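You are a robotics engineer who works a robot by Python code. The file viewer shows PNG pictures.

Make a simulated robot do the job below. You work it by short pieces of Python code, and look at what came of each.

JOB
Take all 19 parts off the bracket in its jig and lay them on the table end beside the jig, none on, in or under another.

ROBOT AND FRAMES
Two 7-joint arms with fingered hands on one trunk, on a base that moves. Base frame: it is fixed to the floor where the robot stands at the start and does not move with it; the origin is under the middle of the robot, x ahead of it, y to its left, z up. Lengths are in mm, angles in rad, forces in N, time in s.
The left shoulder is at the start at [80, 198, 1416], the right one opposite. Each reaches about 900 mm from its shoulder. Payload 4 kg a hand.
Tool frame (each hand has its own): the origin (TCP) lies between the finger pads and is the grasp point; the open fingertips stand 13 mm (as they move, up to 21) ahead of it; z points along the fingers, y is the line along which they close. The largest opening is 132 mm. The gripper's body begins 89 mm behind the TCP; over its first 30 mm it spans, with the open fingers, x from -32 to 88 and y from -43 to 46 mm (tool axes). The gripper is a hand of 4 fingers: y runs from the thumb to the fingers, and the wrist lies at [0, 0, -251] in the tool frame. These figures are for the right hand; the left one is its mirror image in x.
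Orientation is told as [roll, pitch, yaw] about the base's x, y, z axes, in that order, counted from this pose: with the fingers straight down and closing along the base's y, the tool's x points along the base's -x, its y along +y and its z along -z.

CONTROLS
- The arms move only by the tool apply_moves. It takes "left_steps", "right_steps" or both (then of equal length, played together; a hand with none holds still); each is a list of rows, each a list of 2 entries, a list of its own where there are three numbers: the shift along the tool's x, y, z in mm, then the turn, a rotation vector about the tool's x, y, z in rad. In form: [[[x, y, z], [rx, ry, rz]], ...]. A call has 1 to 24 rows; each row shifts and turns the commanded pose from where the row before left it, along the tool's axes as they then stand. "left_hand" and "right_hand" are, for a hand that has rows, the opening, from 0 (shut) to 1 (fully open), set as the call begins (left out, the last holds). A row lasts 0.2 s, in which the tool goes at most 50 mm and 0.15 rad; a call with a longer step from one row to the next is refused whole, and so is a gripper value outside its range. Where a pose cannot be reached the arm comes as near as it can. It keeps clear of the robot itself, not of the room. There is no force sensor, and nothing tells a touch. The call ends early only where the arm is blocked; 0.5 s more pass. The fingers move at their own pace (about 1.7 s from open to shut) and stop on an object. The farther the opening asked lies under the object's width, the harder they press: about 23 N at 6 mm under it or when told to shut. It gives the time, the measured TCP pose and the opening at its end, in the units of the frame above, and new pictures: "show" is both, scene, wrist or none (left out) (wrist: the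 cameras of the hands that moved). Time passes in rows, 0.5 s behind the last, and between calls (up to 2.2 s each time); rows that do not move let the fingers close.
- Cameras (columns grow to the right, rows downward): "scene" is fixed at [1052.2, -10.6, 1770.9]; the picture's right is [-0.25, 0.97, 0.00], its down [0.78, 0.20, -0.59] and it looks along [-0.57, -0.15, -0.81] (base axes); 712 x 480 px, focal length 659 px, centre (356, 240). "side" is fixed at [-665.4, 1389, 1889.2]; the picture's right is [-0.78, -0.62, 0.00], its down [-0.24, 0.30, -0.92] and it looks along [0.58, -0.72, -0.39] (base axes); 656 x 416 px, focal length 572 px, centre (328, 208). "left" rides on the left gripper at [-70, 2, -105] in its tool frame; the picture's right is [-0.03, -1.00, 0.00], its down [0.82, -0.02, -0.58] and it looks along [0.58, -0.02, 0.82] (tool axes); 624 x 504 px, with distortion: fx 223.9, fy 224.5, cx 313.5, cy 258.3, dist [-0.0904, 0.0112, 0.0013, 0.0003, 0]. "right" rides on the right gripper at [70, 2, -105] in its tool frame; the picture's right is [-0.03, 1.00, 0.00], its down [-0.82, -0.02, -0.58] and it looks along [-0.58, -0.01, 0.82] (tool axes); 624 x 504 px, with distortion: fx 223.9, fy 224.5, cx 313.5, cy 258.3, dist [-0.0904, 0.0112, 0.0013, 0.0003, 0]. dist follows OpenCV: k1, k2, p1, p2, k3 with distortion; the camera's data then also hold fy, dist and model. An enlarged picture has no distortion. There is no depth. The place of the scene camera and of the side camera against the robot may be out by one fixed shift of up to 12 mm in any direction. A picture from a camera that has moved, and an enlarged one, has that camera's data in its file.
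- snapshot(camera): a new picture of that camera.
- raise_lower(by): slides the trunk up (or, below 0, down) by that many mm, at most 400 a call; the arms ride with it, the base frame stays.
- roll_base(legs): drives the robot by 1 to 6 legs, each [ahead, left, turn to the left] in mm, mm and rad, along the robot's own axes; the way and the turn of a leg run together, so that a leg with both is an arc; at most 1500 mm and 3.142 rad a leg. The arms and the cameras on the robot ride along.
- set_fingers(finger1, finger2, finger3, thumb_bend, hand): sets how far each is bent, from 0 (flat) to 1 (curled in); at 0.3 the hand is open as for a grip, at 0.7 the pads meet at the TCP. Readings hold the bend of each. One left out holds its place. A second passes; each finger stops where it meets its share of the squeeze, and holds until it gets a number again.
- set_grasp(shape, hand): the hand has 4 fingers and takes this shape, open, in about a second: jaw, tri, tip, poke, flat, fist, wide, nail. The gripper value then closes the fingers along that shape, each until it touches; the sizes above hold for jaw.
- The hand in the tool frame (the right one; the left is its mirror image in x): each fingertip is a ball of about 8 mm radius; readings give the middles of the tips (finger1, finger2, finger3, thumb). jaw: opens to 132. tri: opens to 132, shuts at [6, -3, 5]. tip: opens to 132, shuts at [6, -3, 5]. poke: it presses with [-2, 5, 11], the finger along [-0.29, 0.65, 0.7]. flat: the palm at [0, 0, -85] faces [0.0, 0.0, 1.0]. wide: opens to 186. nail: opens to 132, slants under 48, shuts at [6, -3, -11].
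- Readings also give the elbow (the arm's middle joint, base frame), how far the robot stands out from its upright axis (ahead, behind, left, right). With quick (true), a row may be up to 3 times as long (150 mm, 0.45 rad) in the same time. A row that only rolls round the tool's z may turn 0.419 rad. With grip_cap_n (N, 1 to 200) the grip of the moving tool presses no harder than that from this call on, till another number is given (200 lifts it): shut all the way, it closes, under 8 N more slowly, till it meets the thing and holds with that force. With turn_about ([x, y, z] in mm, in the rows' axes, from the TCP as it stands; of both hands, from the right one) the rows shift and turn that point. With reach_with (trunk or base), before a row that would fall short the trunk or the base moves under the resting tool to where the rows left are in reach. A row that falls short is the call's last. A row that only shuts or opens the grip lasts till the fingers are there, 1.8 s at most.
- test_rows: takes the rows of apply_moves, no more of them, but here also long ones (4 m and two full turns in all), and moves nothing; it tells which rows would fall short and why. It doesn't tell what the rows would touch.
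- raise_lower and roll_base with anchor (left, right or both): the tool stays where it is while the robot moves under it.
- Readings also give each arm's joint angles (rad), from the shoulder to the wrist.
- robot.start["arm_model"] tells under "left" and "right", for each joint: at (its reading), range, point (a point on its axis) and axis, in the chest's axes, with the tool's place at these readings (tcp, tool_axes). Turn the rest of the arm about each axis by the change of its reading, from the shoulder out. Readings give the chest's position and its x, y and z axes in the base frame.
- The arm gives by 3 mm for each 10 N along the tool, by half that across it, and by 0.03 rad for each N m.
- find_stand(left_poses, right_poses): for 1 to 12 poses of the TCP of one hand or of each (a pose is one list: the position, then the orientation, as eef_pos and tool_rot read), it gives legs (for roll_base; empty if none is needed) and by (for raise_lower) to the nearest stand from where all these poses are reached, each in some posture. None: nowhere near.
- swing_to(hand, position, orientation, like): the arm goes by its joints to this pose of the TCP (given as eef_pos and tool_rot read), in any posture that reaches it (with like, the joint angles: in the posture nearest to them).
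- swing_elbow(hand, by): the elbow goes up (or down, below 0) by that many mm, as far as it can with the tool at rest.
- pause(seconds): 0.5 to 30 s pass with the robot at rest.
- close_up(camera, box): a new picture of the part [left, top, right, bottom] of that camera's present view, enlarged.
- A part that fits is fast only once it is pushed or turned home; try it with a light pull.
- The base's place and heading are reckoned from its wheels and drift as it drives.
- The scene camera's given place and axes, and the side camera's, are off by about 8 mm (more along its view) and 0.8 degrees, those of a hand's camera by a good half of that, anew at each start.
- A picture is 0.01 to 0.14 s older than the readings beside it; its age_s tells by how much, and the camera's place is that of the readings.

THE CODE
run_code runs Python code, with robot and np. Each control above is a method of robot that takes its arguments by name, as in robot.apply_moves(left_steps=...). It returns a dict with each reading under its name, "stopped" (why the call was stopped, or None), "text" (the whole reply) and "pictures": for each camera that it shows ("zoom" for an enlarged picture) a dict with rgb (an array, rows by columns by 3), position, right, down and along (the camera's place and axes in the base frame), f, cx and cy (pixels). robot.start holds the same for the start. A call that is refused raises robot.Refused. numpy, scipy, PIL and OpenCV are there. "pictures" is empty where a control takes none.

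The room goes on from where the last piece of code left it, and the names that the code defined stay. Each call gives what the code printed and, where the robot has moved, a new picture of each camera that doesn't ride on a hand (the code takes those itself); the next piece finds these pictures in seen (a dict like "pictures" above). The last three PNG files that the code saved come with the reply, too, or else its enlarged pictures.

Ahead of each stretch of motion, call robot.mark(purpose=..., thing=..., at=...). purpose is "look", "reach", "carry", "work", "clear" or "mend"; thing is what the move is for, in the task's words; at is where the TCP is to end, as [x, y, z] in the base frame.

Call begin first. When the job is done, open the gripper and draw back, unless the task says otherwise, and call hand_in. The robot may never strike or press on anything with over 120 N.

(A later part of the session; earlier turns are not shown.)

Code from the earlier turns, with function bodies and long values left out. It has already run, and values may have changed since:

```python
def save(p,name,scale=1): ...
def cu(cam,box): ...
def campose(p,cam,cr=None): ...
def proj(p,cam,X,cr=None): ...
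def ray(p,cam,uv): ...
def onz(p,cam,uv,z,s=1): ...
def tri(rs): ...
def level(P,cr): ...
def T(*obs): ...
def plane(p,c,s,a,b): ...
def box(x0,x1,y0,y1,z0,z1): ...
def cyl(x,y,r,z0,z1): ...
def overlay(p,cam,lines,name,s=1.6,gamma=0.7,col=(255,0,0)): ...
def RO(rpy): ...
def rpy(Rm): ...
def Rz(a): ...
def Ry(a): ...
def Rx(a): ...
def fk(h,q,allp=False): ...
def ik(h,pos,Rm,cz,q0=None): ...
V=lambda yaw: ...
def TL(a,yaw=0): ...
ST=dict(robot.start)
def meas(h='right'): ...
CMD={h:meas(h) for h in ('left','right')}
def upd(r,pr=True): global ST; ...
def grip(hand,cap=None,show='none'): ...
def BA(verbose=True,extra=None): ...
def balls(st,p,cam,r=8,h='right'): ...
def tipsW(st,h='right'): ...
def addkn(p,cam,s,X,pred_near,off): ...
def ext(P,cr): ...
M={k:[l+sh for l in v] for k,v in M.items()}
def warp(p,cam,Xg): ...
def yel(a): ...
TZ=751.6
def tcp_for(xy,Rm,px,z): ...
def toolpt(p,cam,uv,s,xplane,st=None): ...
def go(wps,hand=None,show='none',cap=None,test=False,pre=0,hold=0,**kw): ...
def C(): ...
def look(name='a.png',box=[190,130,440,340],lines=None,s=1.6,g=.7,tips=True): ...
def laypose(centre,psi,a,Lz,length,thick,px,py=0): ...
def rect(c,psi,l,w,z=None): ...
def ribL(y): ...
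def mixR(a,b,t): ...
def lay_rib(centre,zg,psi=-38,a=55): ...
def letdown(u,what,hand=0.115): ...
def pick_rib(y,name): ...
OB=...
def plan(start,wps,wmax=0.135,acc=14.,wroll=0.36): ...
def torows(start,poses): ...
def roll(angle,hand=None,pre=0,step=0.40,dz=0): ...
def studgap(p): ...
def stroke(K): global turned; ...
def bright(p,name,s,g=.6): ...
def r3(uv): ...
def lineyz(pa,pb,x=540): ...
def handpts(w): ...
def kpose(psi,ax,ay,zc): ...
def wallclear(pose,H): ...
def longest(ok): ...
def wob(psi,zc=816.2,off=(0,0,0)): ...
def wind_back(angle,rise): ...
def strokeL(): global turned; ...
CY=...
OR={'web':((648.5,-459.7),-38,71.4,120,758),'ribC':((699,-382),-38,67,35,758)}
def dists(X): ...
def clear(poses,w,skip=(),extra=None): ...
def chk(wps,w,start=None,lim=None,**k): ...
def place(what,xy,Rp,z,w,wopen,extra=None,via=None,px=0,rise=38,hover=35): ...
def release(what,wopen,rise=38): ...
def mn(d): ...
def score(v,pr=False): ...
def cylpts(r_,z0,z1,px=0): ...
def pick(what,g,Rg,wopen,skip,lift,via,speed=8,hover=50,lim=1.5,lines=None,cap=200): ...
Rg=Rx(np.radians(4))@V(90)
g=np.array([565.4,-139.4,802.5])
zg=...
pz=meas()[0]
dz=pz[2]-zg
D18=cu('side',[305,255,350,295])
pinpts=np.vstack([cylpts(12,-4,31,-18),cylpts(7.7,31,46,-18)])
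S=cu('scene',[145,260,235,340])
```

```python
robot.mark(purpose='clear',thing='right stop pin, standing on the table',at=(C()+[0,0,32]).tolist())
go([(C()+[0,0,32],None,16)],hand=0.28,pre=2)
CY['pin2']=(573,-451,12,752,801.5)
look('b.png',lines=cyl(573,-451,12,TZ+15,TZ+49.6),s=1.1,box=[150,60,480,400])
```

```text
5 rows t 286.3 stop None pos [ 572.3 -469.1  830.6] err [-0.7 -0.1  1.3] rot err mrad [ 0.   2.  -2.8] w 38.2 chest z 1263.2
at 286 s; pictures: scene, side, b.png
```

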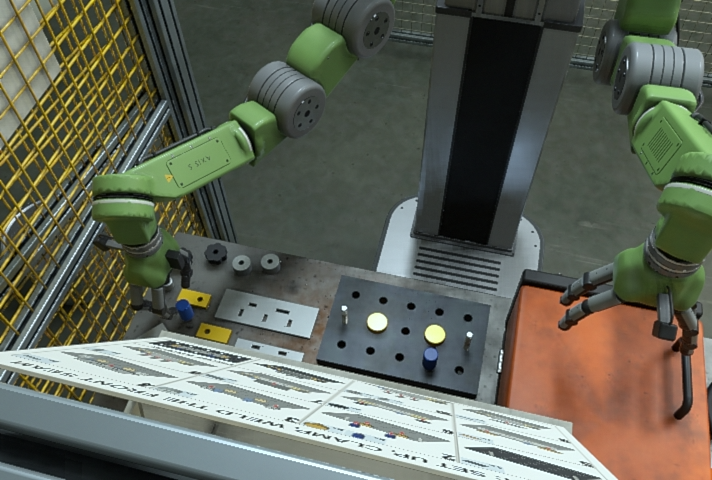

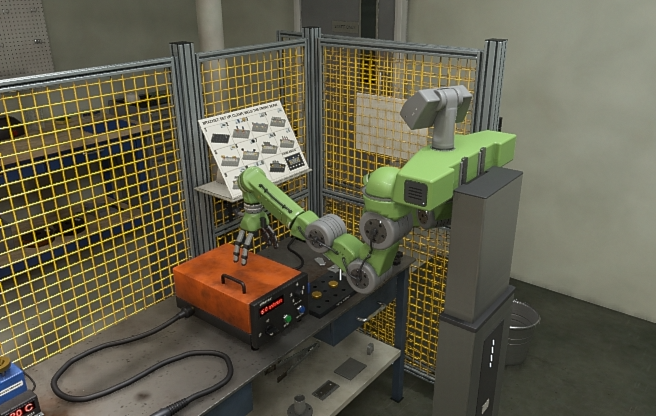

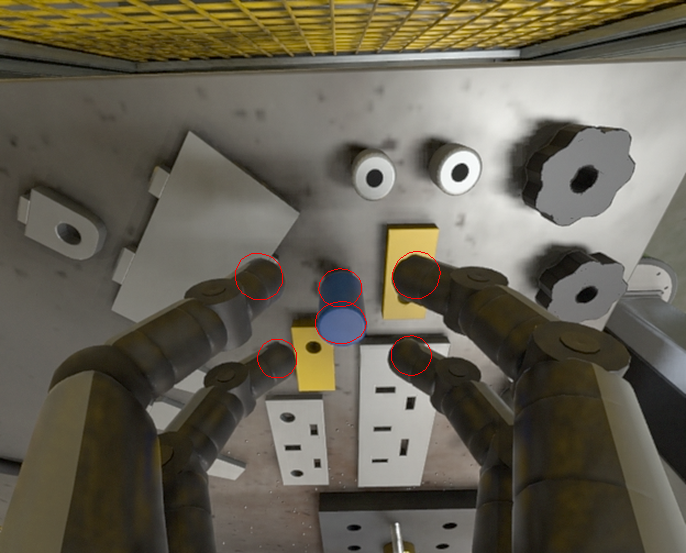

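```python
g=np.array([565.4,-39.4,802.5])
zg=pick('left stop pin',g,V(90),0.28,('pinL','jig'),30,[(np.array([570,-230,850.]),V(90),48,50)],hover=44,speed=6,lines=cyl(565.4,-21.4,12,771.4,806))
D18=cu('side',[298,258,343,298]);overlay(D18,'side',cyl(565.4,-21.4,12,801.4,836)+cyl(565.4,-21.4,7,786.4,786.4),'b.png',1.4,gamma=.6)
```

```text
clearance {'studR': 19.2, 'restL': 7.6}
14 rows t 290.1 stop None pos [565.1 -39.5 804. ] err [-0.3 -0.1  1.5] rot err mrad [ 0.   2.  -2.8] w 38.2 chest z 1256.6
t 295.3 stop None pos [565.  -39.5 803.6] err [-0.4 -0.1  1.1] rot err mrad [-2.   2.  -2.8] w 6.1 chest z 1256.6
tips [[17.6, 5.2, 4.0], [-17.7, 16.7, 4.5], [-17.8, -16.8, 4.2], [19.5, -4.6, 3.9]] bend [0.72, 0.65, 0.65, 0.72]
5 rows t 296.8 stop None pos [564.6 -40.7 831.7] err [-0.8 -1.3 -0.8] rot err mrad [-2.   2.  -2.8] w 6.1 chest z 1256.6
[[17.6, 5.2, 4.0], [-17.7, 16.7, 4.5], [-17.8, -16.8, 4.2], [19.5, -4.6, 3.9]]
at 297 s; pictures: scene, side, c.png, a.png, b.png
```

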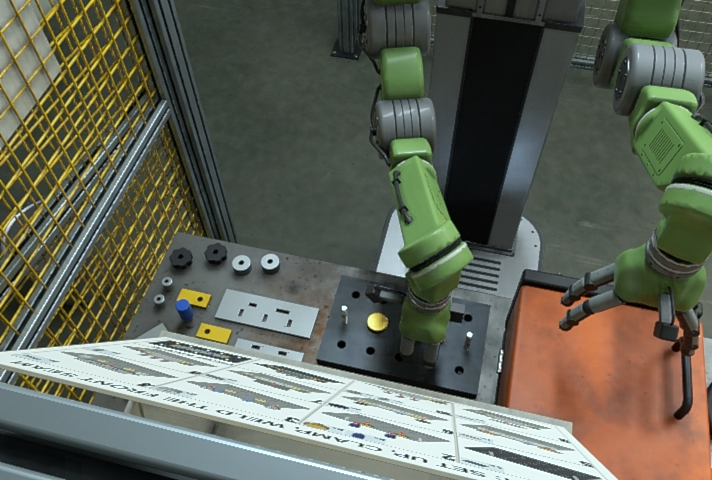

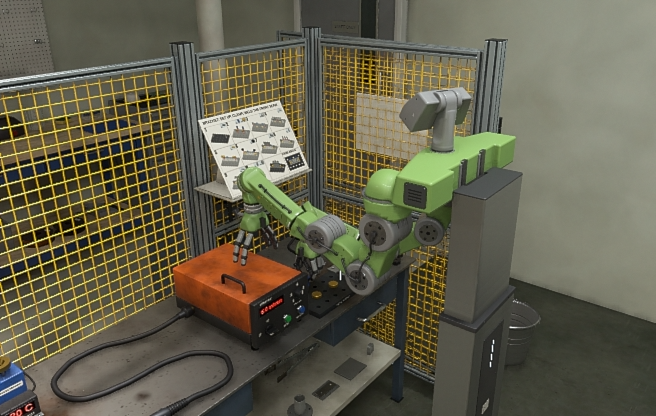

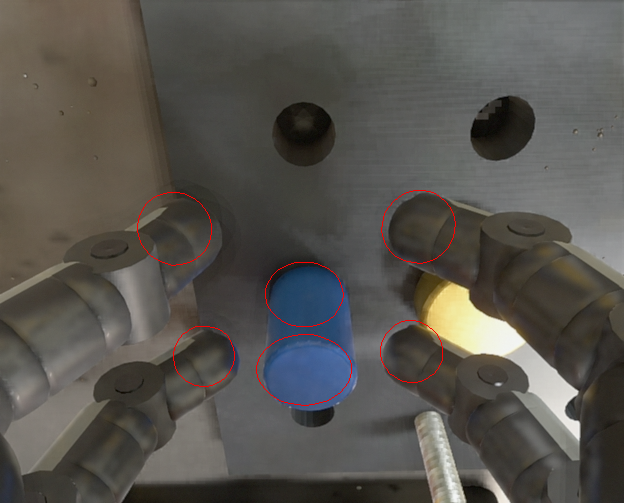

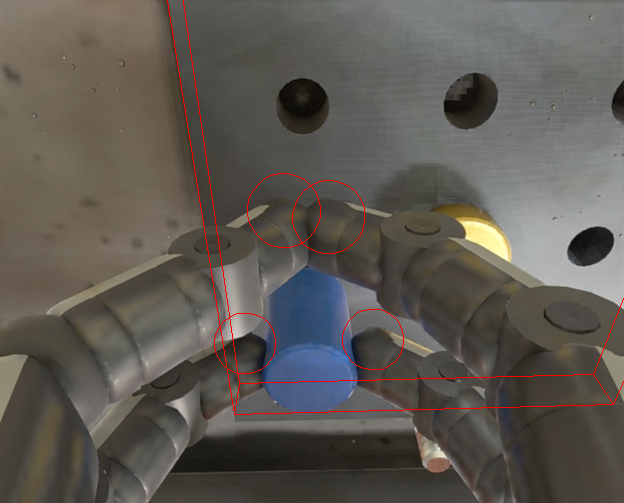

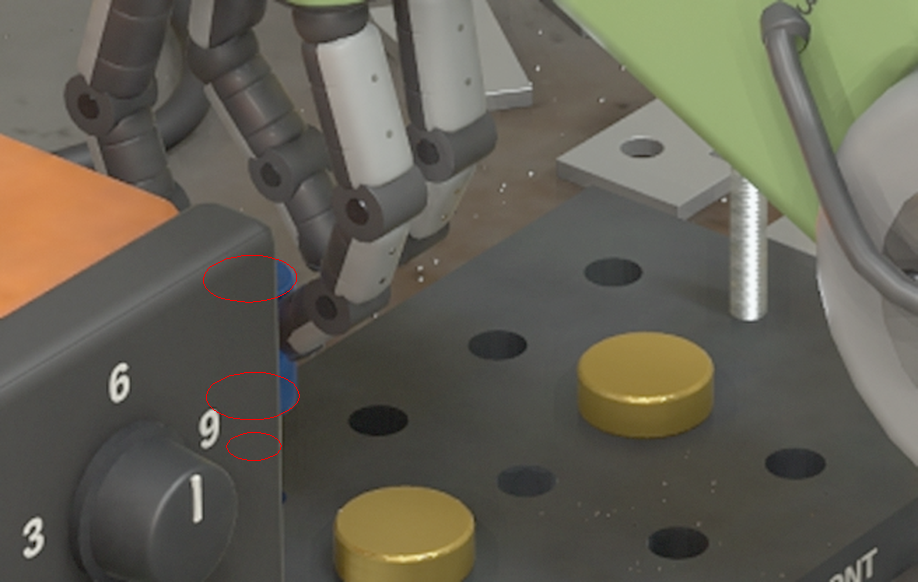

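```python
del CY['pinL']
place('left stop pin',(477,-358),V(90),797.2,24,0.27,extra=pinpts,px=-18,via=[(np.array([568,-250,842.]),None,45,30)],hover=40)
robot.mark(purpose='clear',thing='left stop pin, standing on the table',at=(C()+[0,0,32]).tolist())
go([(C()+[0,0,32],None,16)],hand=0.28,pre=2)
CY['pin1']=(477,-358,12,752,801.5)
look('b.png',lines=cyl(477,-358,12,TZ+15,TZ+49.6),s=1.1,box=[150,60,480,400])
g=np.array([515.4,-121.3,784.4])
zg=pick('right rest',g,V(90),0.28,('restR','jig'),28,[(np.array([497,-245,850.]),V(90),46,50)],hover=62,speed=5,lines=cyl(515.4,-121.3,18,771.4,783.4),cap=15)
D18=cu('side',[305,255,350,295]);overlay(D18,'side',cyl(515.4,-121.3,18,799.4,811.4)+cyl(515.4,-121.3,7,784.4,784.4),'c.png',1.6,gamma=.6)
```

```text
clearance {'jig': 15.3, 'basep': 15.2, 'studR': 15.1, 'sp1': 13.1, 'sp2': 16.3}
open {'sp1': 13.1, 'sp2': 14.4}
13 rows t 300.8 stop None pos [ 476.3 -375.6  798.3] err [-0.7  0.4  1.1] rot err mrad [ 0.   2.  -2.8] w 6.2 chest z 1255.7
5 rows t 302.9 stop None pos [ 476.8 -375.2  829.6] err [-0.2  0.8  0.4] rot err mrad [-3.   0.  -1.8] w 37.2 chest z 1255.7
clearance {'studR': 15.5, 'pin1': 19.8}
12 rows t 306.3 stop None pos [ 515.1 -120.9  784.4] err [-0.3  0.4  0. ] rot err mrad [-3.   2.  -1.8] w 37.2 chest z 1268.3
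t 307.6 stop None pos [ 514.9 -120.7  784.1] err [-0.5  0.6 -0.3] rot err mrad [-1.   2.  -0.8] w 15.7 chest z 1268.3
tips [[18.5, 14.3, 5.1], [-18.1, 13.4, 4.4], [-18.0, -14.7, 4.3], [18.4, -13.7, 5.3]] bend [0.66, 0.66, 0.66, 0.65]
6 rows t 309.3 stop None pos [ 515.  -121.6  814.8] err [-0.4 -0.3  2.4] rot err mrad [-1.   0.  -0.8] w 15.1 chest z 1268.3
[[17.6, 14.0, 4.6], [-17.8, 13.3, 3.6], [-18.5, -13.2, 3.6], [20.2, -12.4, 4.5]]
at 309 s; pictures: scene, side, b.png, a.png, c.png
```

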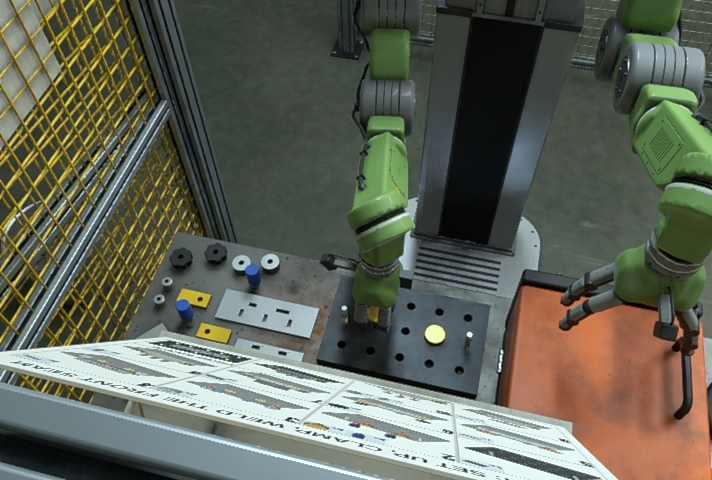

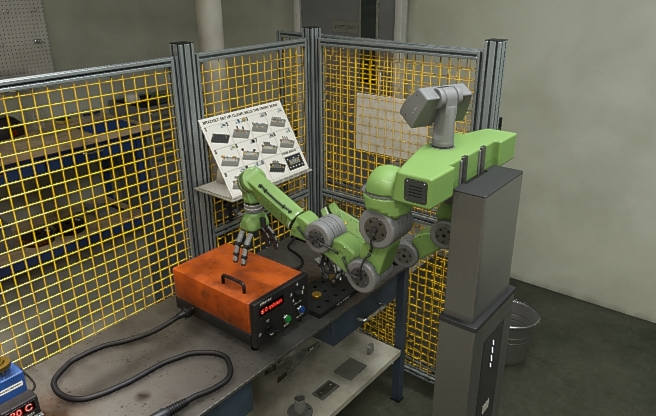

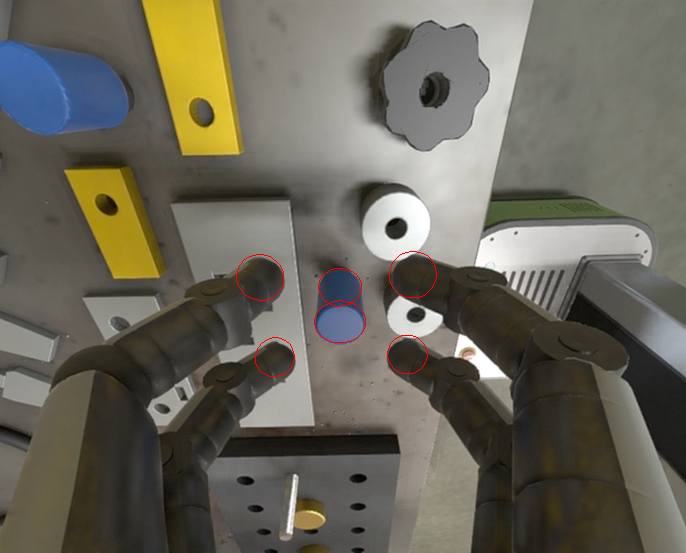

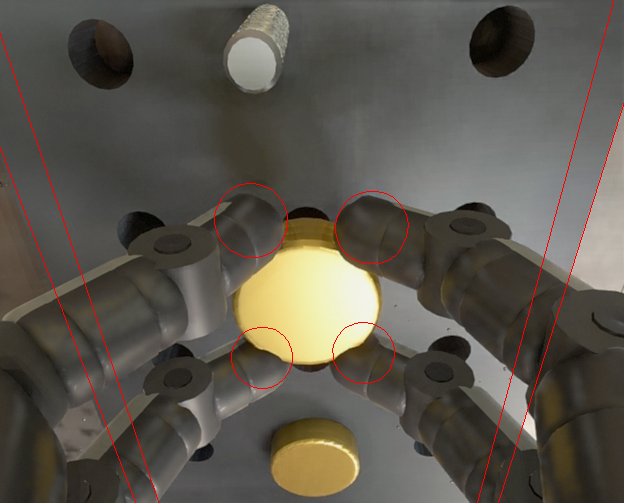

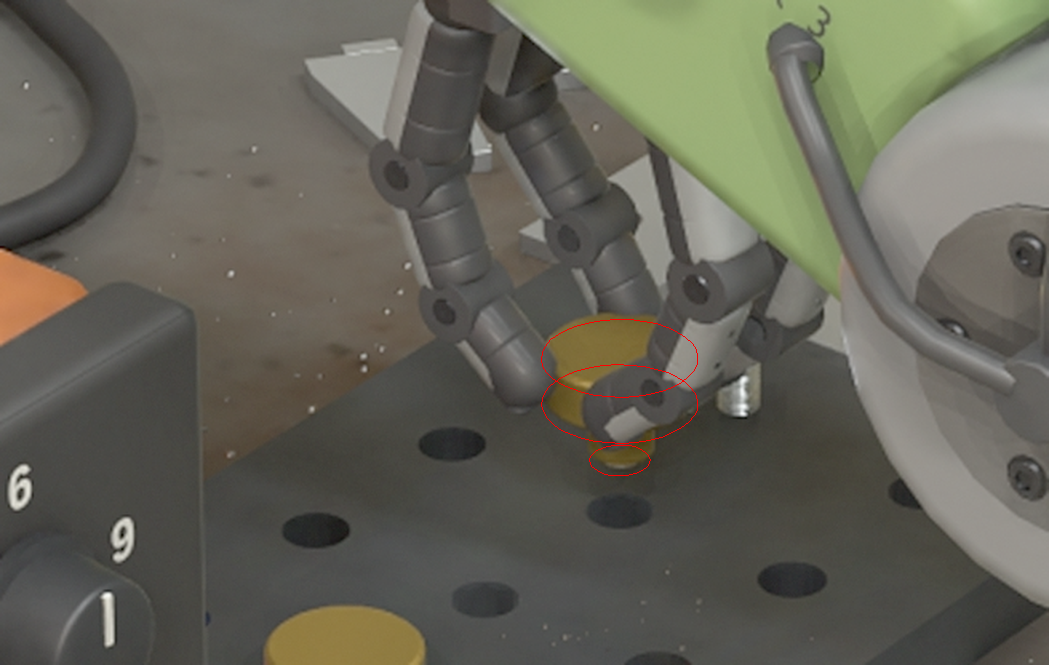

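```python
del CY['restR']
restpts=np.vstack([cylpts(18,1,13),cylpts(7.7,13,28)])
place('right rest',(441,-292),V(90),779.2,15,0.27,extra=restpts,via=[(np.array([485,-135,850.]),None,30,22)],hover=40)
look('a.png',lines=cyl(441,-292,18,TZ+15,TZ+27),s=1.0)
robot.mark(purpose='clear',thing='right rest, standing on the table',at=(C()+[0,0,32]).tolist())
go([(C()+[0,0,32],None,16)],hand=0.28,pre=2)
CY['rest1']=(441,-292,18,752,779)
look('b.png',lines=cyl(441,-292,18,TZ+15,TZ+27),s=1.1,box=[150,60,480,400])
```

```text
clearance {'jig': 16.7, 'studR': 13.8, 'sp2': 8.4}
open {'sp2': 12.1}
10 rows t 311.7 stop None pos [ 440.  -291.2  780.4] err [-1.   0.8  1.2] rot err mrad [-1.   0.  -0.8] w 15.1 chest z 1277.9
5 rows t 313.7 stop None pos [ 441.5 -292.2  813.3] err [ 0.5 -0.2  2.1] rot err mrad [-3.   0.  -1.8] w 38.0 chest z 1277.9
at 314 s; pictures: scene, side, a.png, b.png
```

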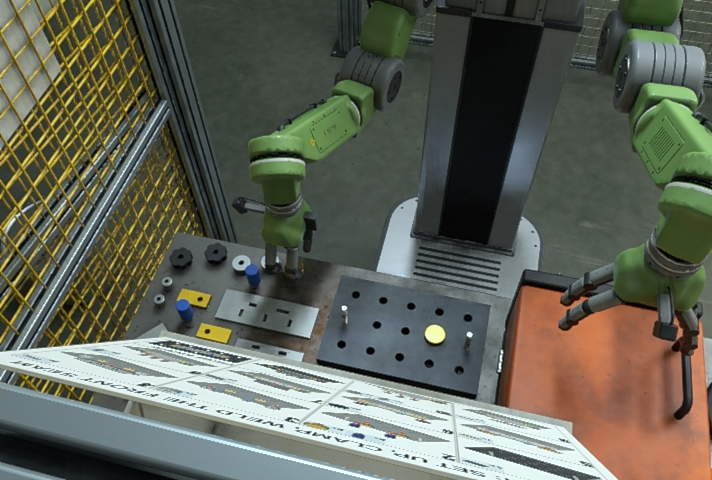

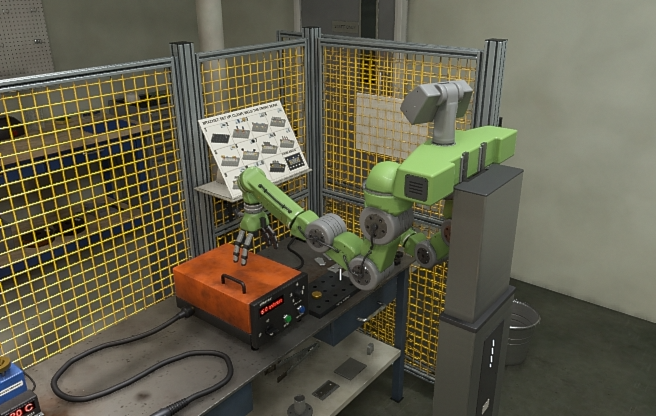

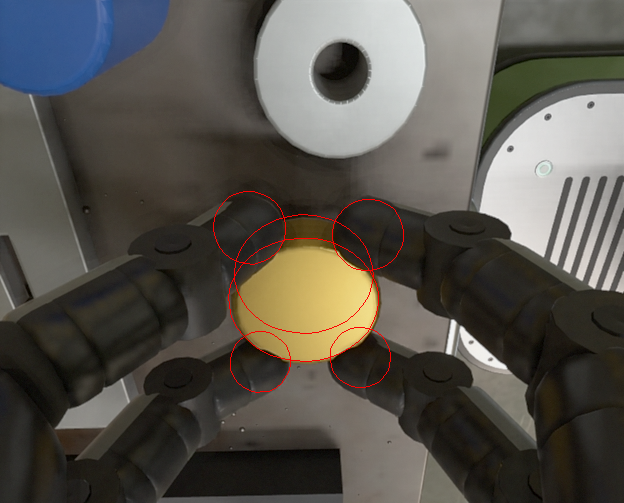

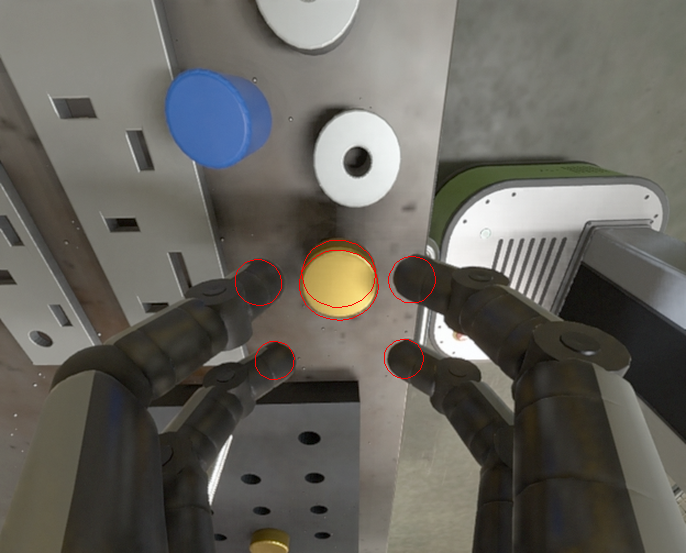

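```python
g=np.array([515.4,-21.3,784.4])
zg=pick('left rest',g,V(90),0.28,('restL','jig'),28,[(np.array([470,-180,850.]),V(90),46,50)],hover=55,speed=5,lines=cyl(515.4,-21.3,18,771.4,783.4),cap=15)
```

```text
clearance {'studR': 18.2}
12 rows t 316.6 stop None pos [517.  -20.4 786.2] err [1.6 0.9 1.8] rot err mrad [-5.   2.  -1.8] w 38.0 chest z 1278.2
t 317.9 stop None pos [516.9 -20.8 786.4] err [1.5 0.5 2. ] rot err mrad [-3.   2.  -1.8] w 15.7 chest z 1278.2
tips [[17.5, 17.6, 4.5], [-18.3, 17.7, 5.2], [-18.4, -14.9, 5.6], [19.2, -16.2, 6.3]] bend [0.64, 0.65, 0.65, 0.65]
6 rows t 319.5 stop None pos [516.3 -20.1 813.2] err [0.9 1.2 0.8] rot err mrad [-3.   0.  -1.8] w 14.5 chest z 1278.2
[[17.6, 13.1, 5.0], [-17.8, 13.0, 3.8], [-17.7, -13.2, 4.4], [19.2, -13.5, 4.3]]
at 319 s; pictures: scene, side, c.png, a.png
```

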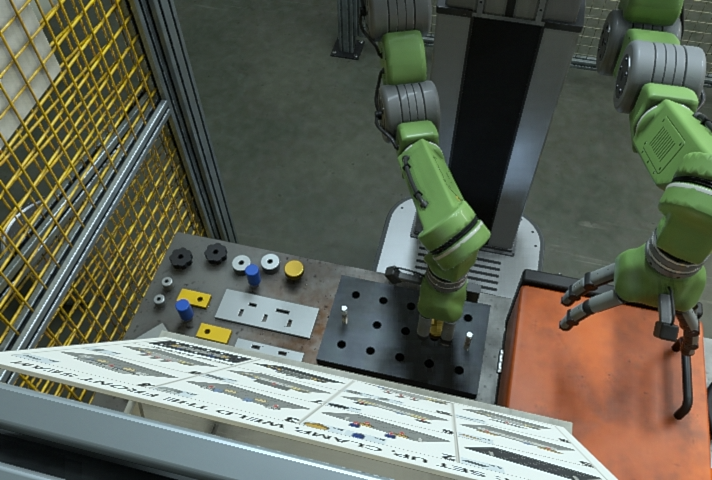

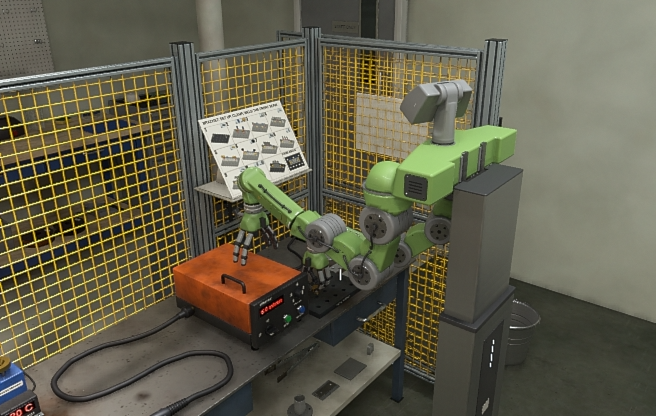

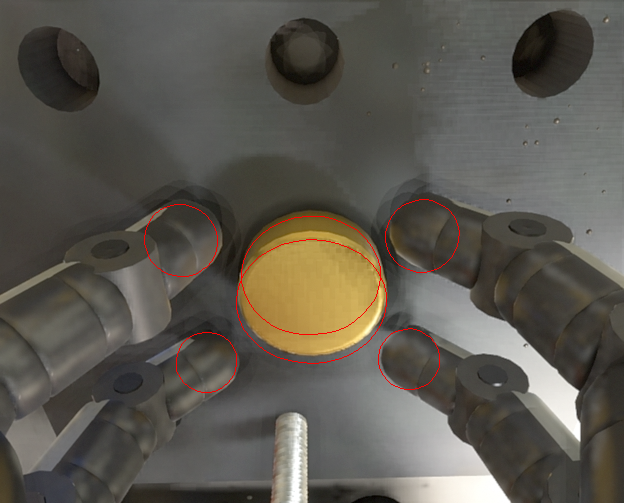

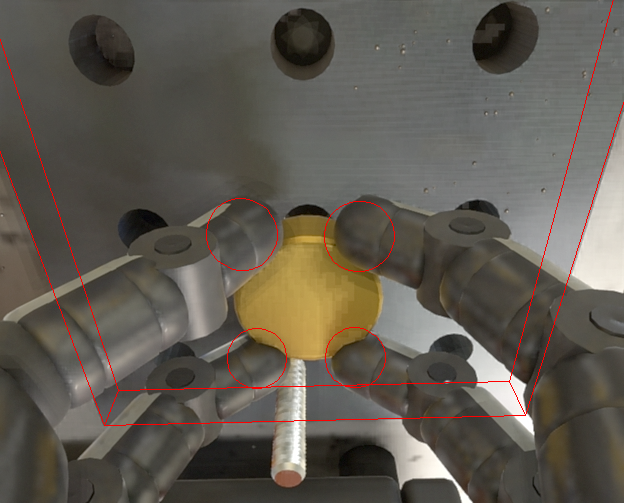

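```python
import inspect
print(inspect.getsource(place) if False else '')
print(C(), CMD.keys() if isinstance(CMD,dict) else CMD)
print(CY.keys()); print(OB.keys()); print(OR.keys() if isinstance(OR,dict) else OR)
p=robot.snapshot(camera='scene')['pictures']['scene']
save(p,'sc_now',2)
p=robot.snapshot(camera='right')['pictures']['right']
save(p,'rh_now',2)
```

```text
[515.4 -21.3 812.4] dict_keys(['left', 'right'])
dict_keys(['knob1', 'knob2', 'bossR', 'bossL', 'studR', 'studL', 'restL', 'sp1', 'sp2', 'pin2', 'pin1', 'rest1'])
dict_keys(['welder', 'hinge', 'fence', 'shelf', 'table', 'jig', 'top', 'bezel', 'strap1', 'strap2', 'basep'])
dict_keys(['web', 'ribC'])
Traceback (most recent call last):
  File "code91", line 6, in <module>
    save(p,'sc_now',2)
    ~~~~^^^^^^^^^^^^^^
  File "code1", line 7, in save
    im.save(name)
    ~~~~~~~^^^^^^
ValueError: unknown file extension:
at 319 s; pictures: none, as the robot has not moved
```

```python
p=robot.snapshot(camera='scene')['pictures']['scene']
save(p,'sc_now.png',2)
p=robot.snapshot(camera='right')['pictures']['right']
save(p,'rh_now.png',2)
print(CY); print(OB)
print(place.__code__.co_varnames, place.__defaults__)
print(np.round(restpts,1) if not callable(restpts) else restpts)
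```

```text
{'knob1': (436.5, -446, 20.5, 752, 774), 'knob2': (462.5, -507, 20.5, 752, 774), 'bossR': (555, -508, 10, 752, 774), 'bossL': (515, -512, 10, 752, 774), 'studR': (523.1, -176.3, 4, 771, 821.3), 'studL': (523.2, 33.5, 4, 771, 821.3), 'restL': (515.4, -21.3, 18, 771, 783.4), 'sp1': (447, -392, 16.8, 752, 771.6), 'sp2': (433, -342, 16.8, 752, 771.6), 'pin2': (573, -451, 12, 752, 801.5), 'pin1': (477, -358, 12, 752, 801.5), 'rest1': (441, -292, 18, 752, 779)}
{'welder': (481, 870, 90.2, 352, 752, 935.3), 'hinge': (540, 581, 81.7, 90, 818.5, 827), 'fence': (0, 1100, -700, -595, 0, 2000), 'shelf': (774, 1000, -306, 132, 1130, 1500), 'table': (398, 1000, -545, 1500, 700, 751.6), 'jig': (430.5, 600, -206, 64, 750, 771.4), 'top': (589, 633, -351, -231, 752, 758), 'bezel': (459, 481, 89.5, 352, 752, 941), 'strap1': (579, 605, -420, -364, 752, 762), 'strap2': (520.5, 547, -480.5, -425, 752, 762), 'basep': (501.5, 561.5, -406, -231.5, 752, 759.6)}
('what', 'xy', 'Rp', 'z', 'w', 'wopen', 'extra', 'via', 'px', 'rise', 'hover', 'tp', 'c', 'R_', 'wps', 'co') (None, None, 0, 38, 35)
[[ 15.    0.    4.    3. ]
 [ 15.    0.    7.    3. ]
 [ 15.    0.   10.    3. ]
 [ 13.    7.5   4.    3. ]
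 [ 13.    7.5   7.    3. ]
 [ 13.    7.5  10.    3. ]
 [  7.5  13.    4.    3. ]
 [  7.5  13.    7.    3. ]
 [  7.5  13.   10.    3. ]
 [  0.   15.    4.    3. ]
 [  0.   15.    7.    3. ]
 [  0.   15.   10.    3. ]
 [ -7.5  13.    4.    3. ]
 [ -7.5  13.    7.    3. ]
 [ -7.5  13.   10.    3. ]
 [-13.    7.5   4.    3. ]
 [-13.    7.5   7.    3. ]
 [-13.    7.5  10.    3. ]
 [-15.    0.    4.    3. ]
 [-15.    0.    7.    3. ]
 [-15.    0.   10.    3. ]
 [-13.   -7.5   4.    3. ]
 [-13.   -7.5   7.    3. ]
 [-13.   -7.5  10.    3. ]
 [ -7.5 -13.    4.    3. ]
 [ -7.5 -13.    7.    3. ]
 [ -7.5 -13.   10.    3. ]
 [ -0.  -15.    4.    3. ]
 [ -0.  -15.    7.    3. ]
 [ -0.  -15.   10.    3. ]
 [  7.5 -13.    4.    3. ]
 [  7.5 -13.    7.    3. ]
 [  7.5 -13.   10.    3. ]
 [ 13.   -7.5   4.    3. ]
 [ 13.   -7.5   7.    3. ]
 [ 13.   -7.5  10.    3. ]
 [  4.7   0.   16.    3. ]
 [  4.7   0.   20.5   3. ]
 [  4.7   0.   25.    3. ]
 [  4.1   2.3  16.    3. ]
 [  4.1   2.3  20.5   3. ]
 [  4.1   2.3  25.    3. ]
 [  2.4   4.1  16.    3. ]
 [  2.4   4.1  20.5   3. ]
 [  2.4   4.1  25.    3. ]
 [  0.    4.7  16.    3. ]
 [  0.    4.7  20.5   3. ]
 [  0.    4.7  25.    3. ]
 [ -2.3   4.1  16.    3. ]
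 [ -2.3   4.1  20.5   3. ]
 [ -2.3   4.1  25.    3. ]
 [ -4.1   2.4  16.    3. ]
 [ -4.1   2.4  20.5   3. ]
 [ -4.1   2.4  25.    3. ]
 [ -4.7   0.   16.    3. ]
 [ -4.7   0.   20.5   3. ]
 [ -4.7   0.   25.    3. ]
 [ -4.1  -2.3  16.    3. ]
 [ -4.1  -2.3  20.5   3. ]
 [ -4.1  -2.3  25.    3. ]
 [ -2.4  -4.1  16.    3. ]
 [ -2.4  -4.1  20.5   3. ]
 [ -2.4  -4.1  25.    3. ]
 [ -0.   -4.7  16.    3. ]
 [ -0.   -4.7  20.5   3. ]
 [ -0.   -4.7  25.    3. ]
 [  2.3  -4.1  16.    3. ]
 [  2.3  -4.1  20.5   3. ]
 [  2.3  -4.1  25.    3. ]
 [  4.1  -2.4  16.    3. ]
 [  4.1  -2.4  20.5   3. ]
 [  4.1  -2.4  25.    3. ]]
at 319 s; pictures: sc_now.png, rh_now.png
```

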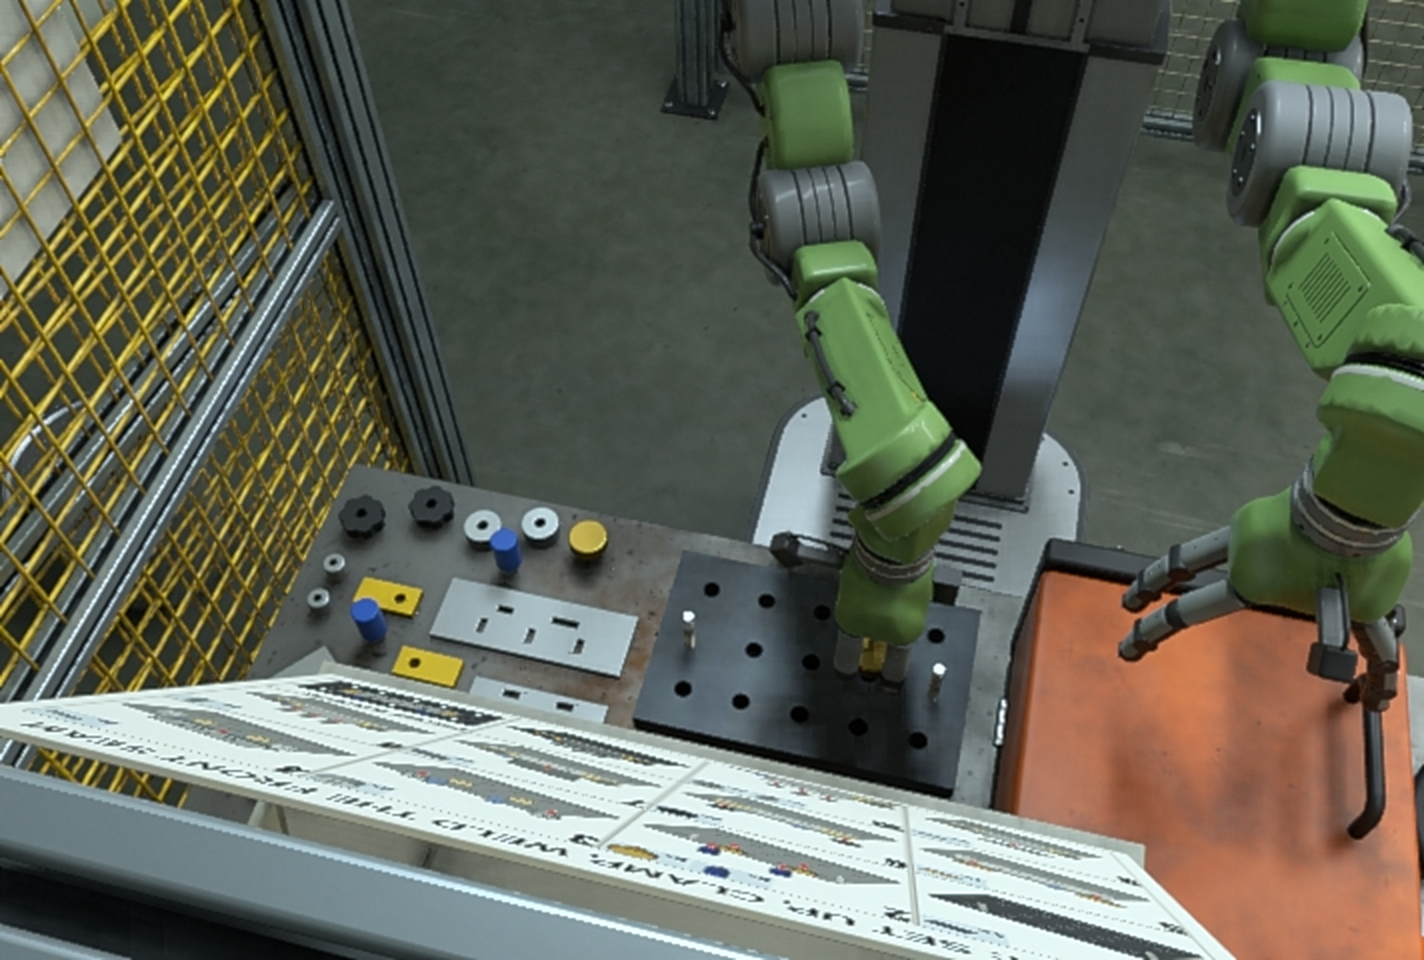

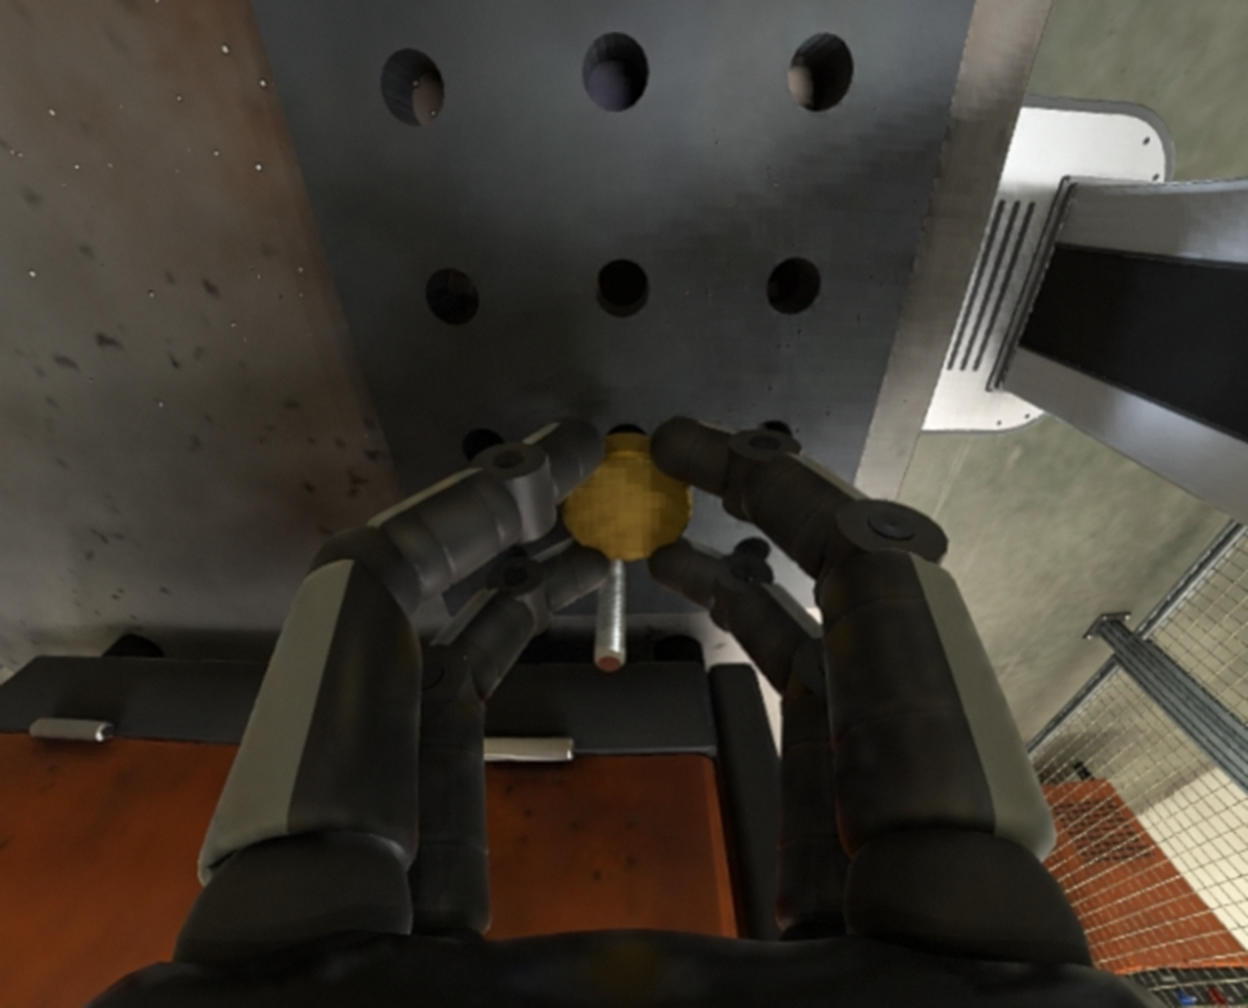

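```python
del CY['restL']
via=[(np.array([485,-105,856.]),None,35,25)]
r=place('left rest',(463,-242),V(90),780.0,15,0.27,extra=restpts,via=via,hover=45)
print(C(), meas())
look('rest2_down.png')
```

```text
clearance {'jig': 10.5, 'basep': 19.7, 'studR': 10.2, 'rest1': 6.1}
open {'jig': 10.5, 'basep': 12.3, 'rest1': 6.2}
11 rows t 322.1 stop None pos [ 462.2 -243.7  780.8] err [-0.8 -1.7  0.8] rot err mrad [-3.   2.  -1.8] w 14.2 chest z 1280.9
[ 463. -242.  780.] (array([ 462.2, -243.7,  780.8]), array([[-0., -1., -0.],
       [-1.,  0., -0.],
       [ 0.,  0., -1.]]))
at 322 s; pictures: scene, side, rest2_down.png
```

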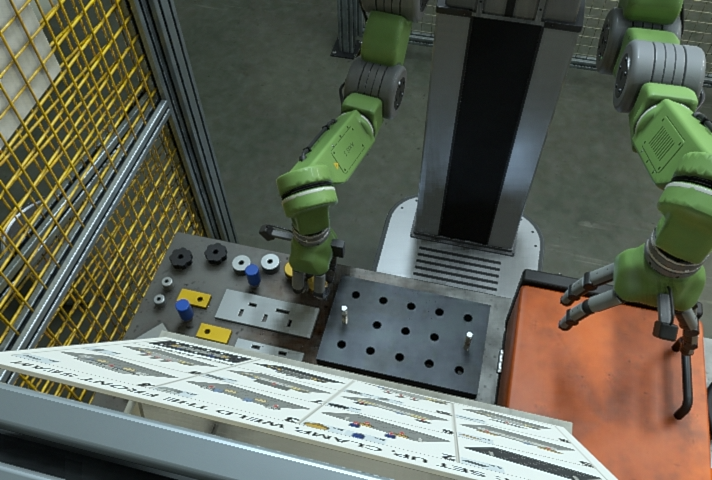

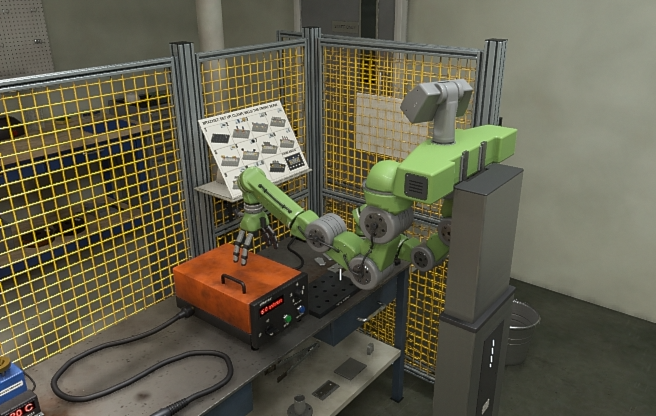

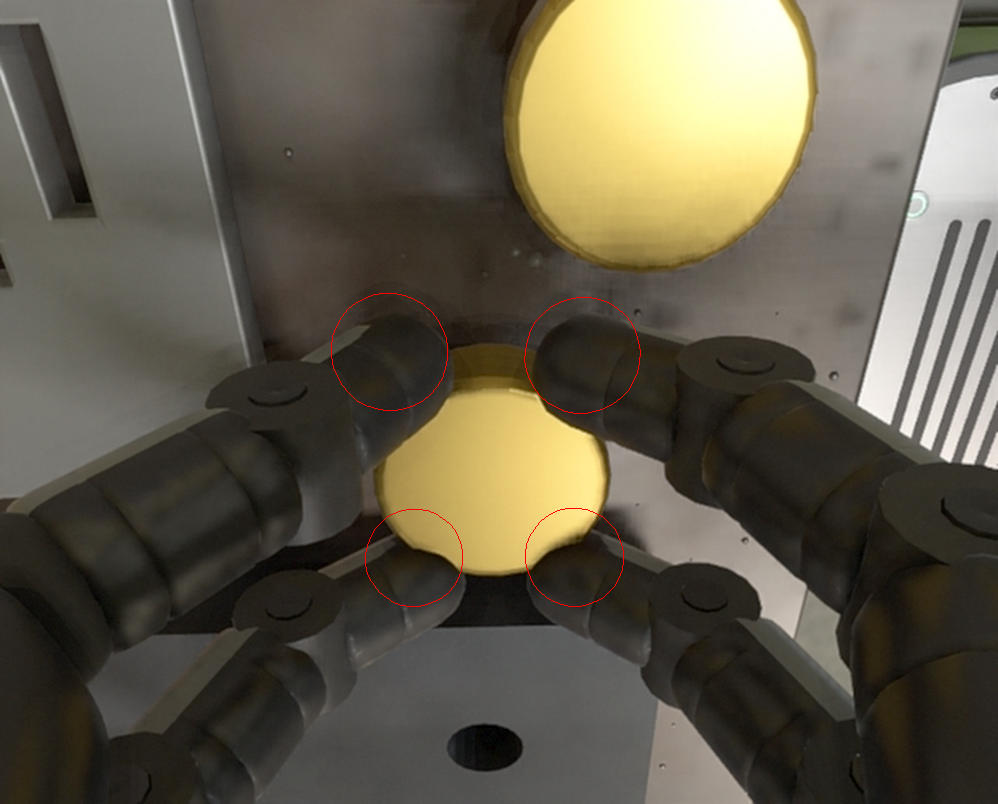

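```python
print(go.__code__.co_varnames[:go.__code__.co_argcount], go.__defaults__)
robot.mark(purpose='clear',thing='left rest',at=[463,-242,815])
r=go([(C()+[0,0,35],None,16)],hand=0.28,pre=2)
CY['rest2']=(462,-243,18,752,779)
look('rest2_rel.png')
```

```text
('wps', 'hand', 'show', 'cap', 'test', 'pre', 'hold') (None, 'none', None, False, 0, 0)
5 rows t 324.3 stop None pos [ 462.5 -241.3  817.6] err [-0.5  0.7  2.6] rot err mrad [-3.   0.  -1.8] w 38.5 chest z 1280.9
at 324 s; pictures: scene, side, rest2_rel.png
```

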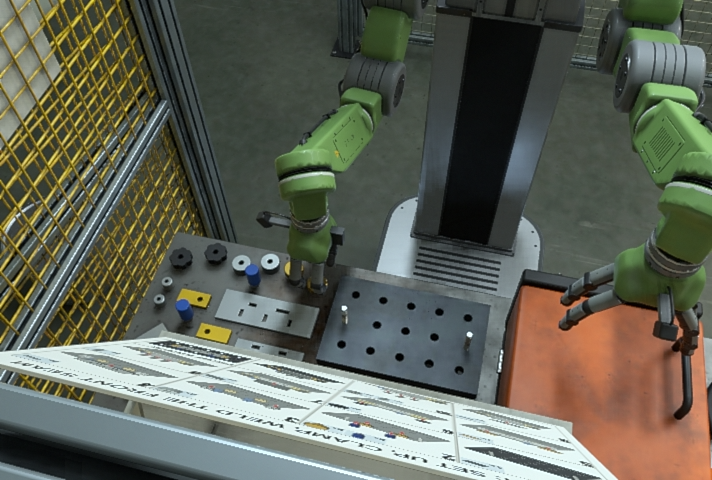

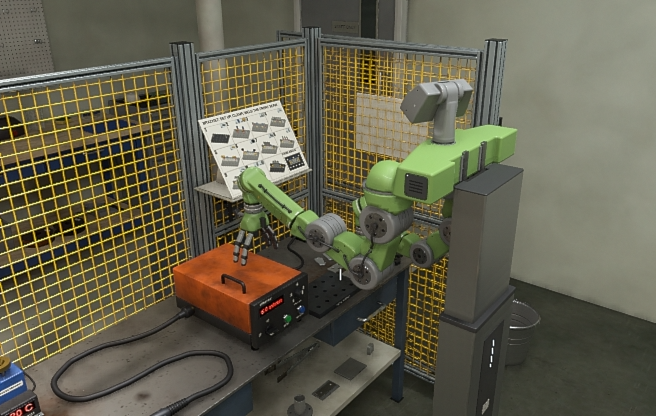

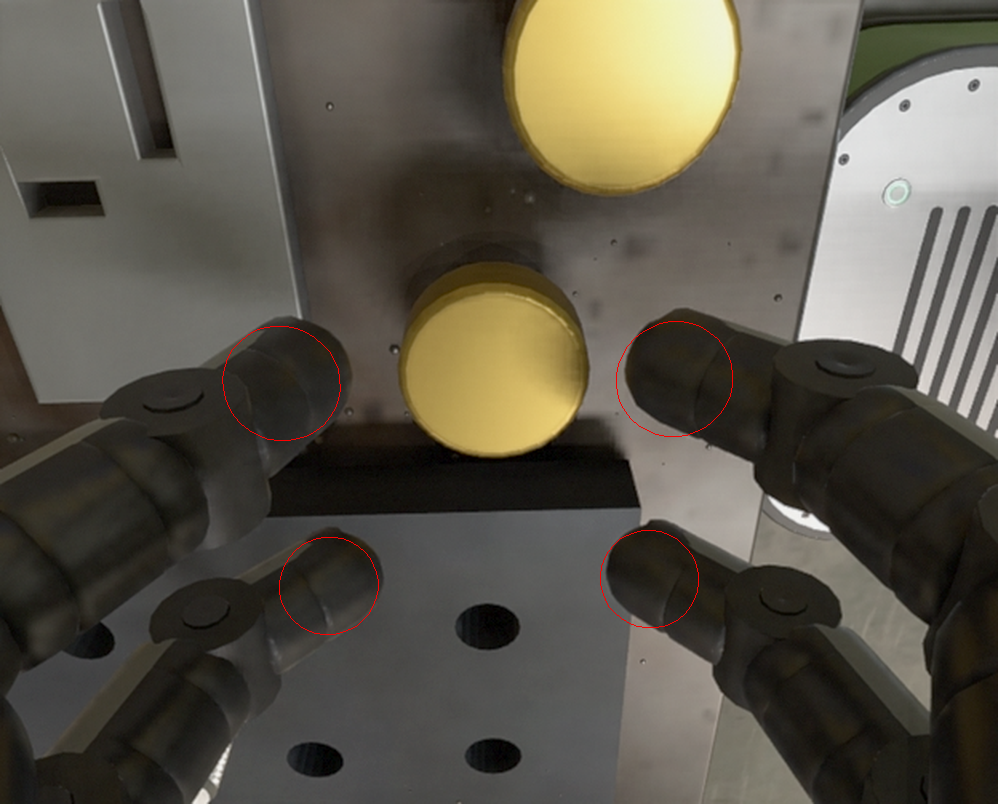

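```python
wps=[(np.array([460,-248,875.]),None,35,25),(np.array([440,-345,945.]),V(0),40)]
print(chk(wps,132))
r=go(wps,hand=1.0,test=True)
print(r['text'] if isinstance(r,dict) and 'text' in r else r)
print({k:v for k,v in ST.items() if 'elbow' in k or 'joint' in k} if isinstance(ST,dict) else type(ST))
```

```text
clearance {}
None
15 rows every row is in reach
right fingertips at the last pose, as now bent (base frame): [[422.0, -317.0, 942.0], [458.0, -318.0, 942.0], [458.0, -370.0, 942.0], [421.0, -371.0, 942.0]]
None
{'left_joint angles': [0.035, 0.267, 1.478, 0.281, 1.962, 2.737, -2.786], 'left_elbow': [281.4, 204.5, 1183.3], 'right_joint angles': [0.115, -0.197, 0.749, 1.396, 2.131, 2.532, -1.124], 'right_elbow': [164.8, -206.9, 992.2], "left joints allow a turn about the tool's z of": [0.175, -5.76], "right joints allow a turn about the tool's z of": [4.363, -2.094]}
at 324 s; pictures: scene, side
```

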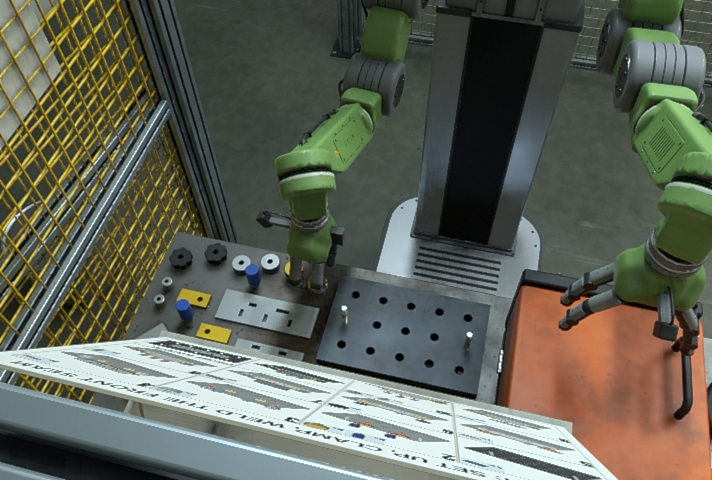

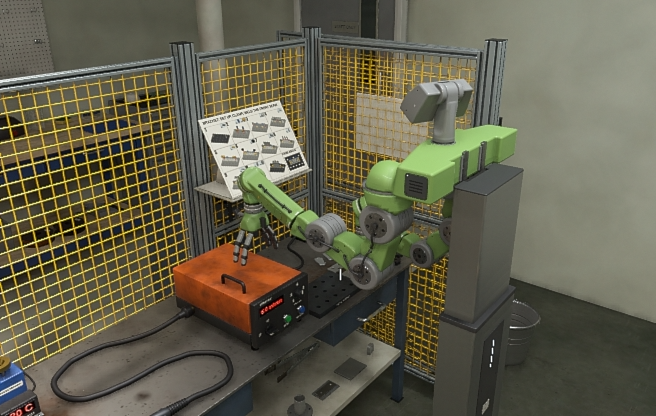

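```python
robot.mark(purpose='clear',thing='parts on the table end',at=[440,-345,945])
r=go(wps,hand=1.0)
p=robot.snapshot(camera='right')['pictures']['right']
save(p,'fin_r.png',2)
z=robot.close_up(camera='right',box=[150,90,480,356])['pictures']['zoom']
save(z,'fin_rz.png',2)
z=robot.close_up(camera='scene',box=[110,215,500,400])['pictures']['zoom']
save(z,'fin_sz.png',2)
```

```text
15 rows t 328.4 stop None pos [ 440.2 -344.7  947.4] err [0.2 0.3 2.4] rot err mrad [-1. -1.  4.] w 131.0 chest z 1276.7
at 328 s; pictures: scene, side, fin_r.png, fin_rz.png, fin_sz.png
```

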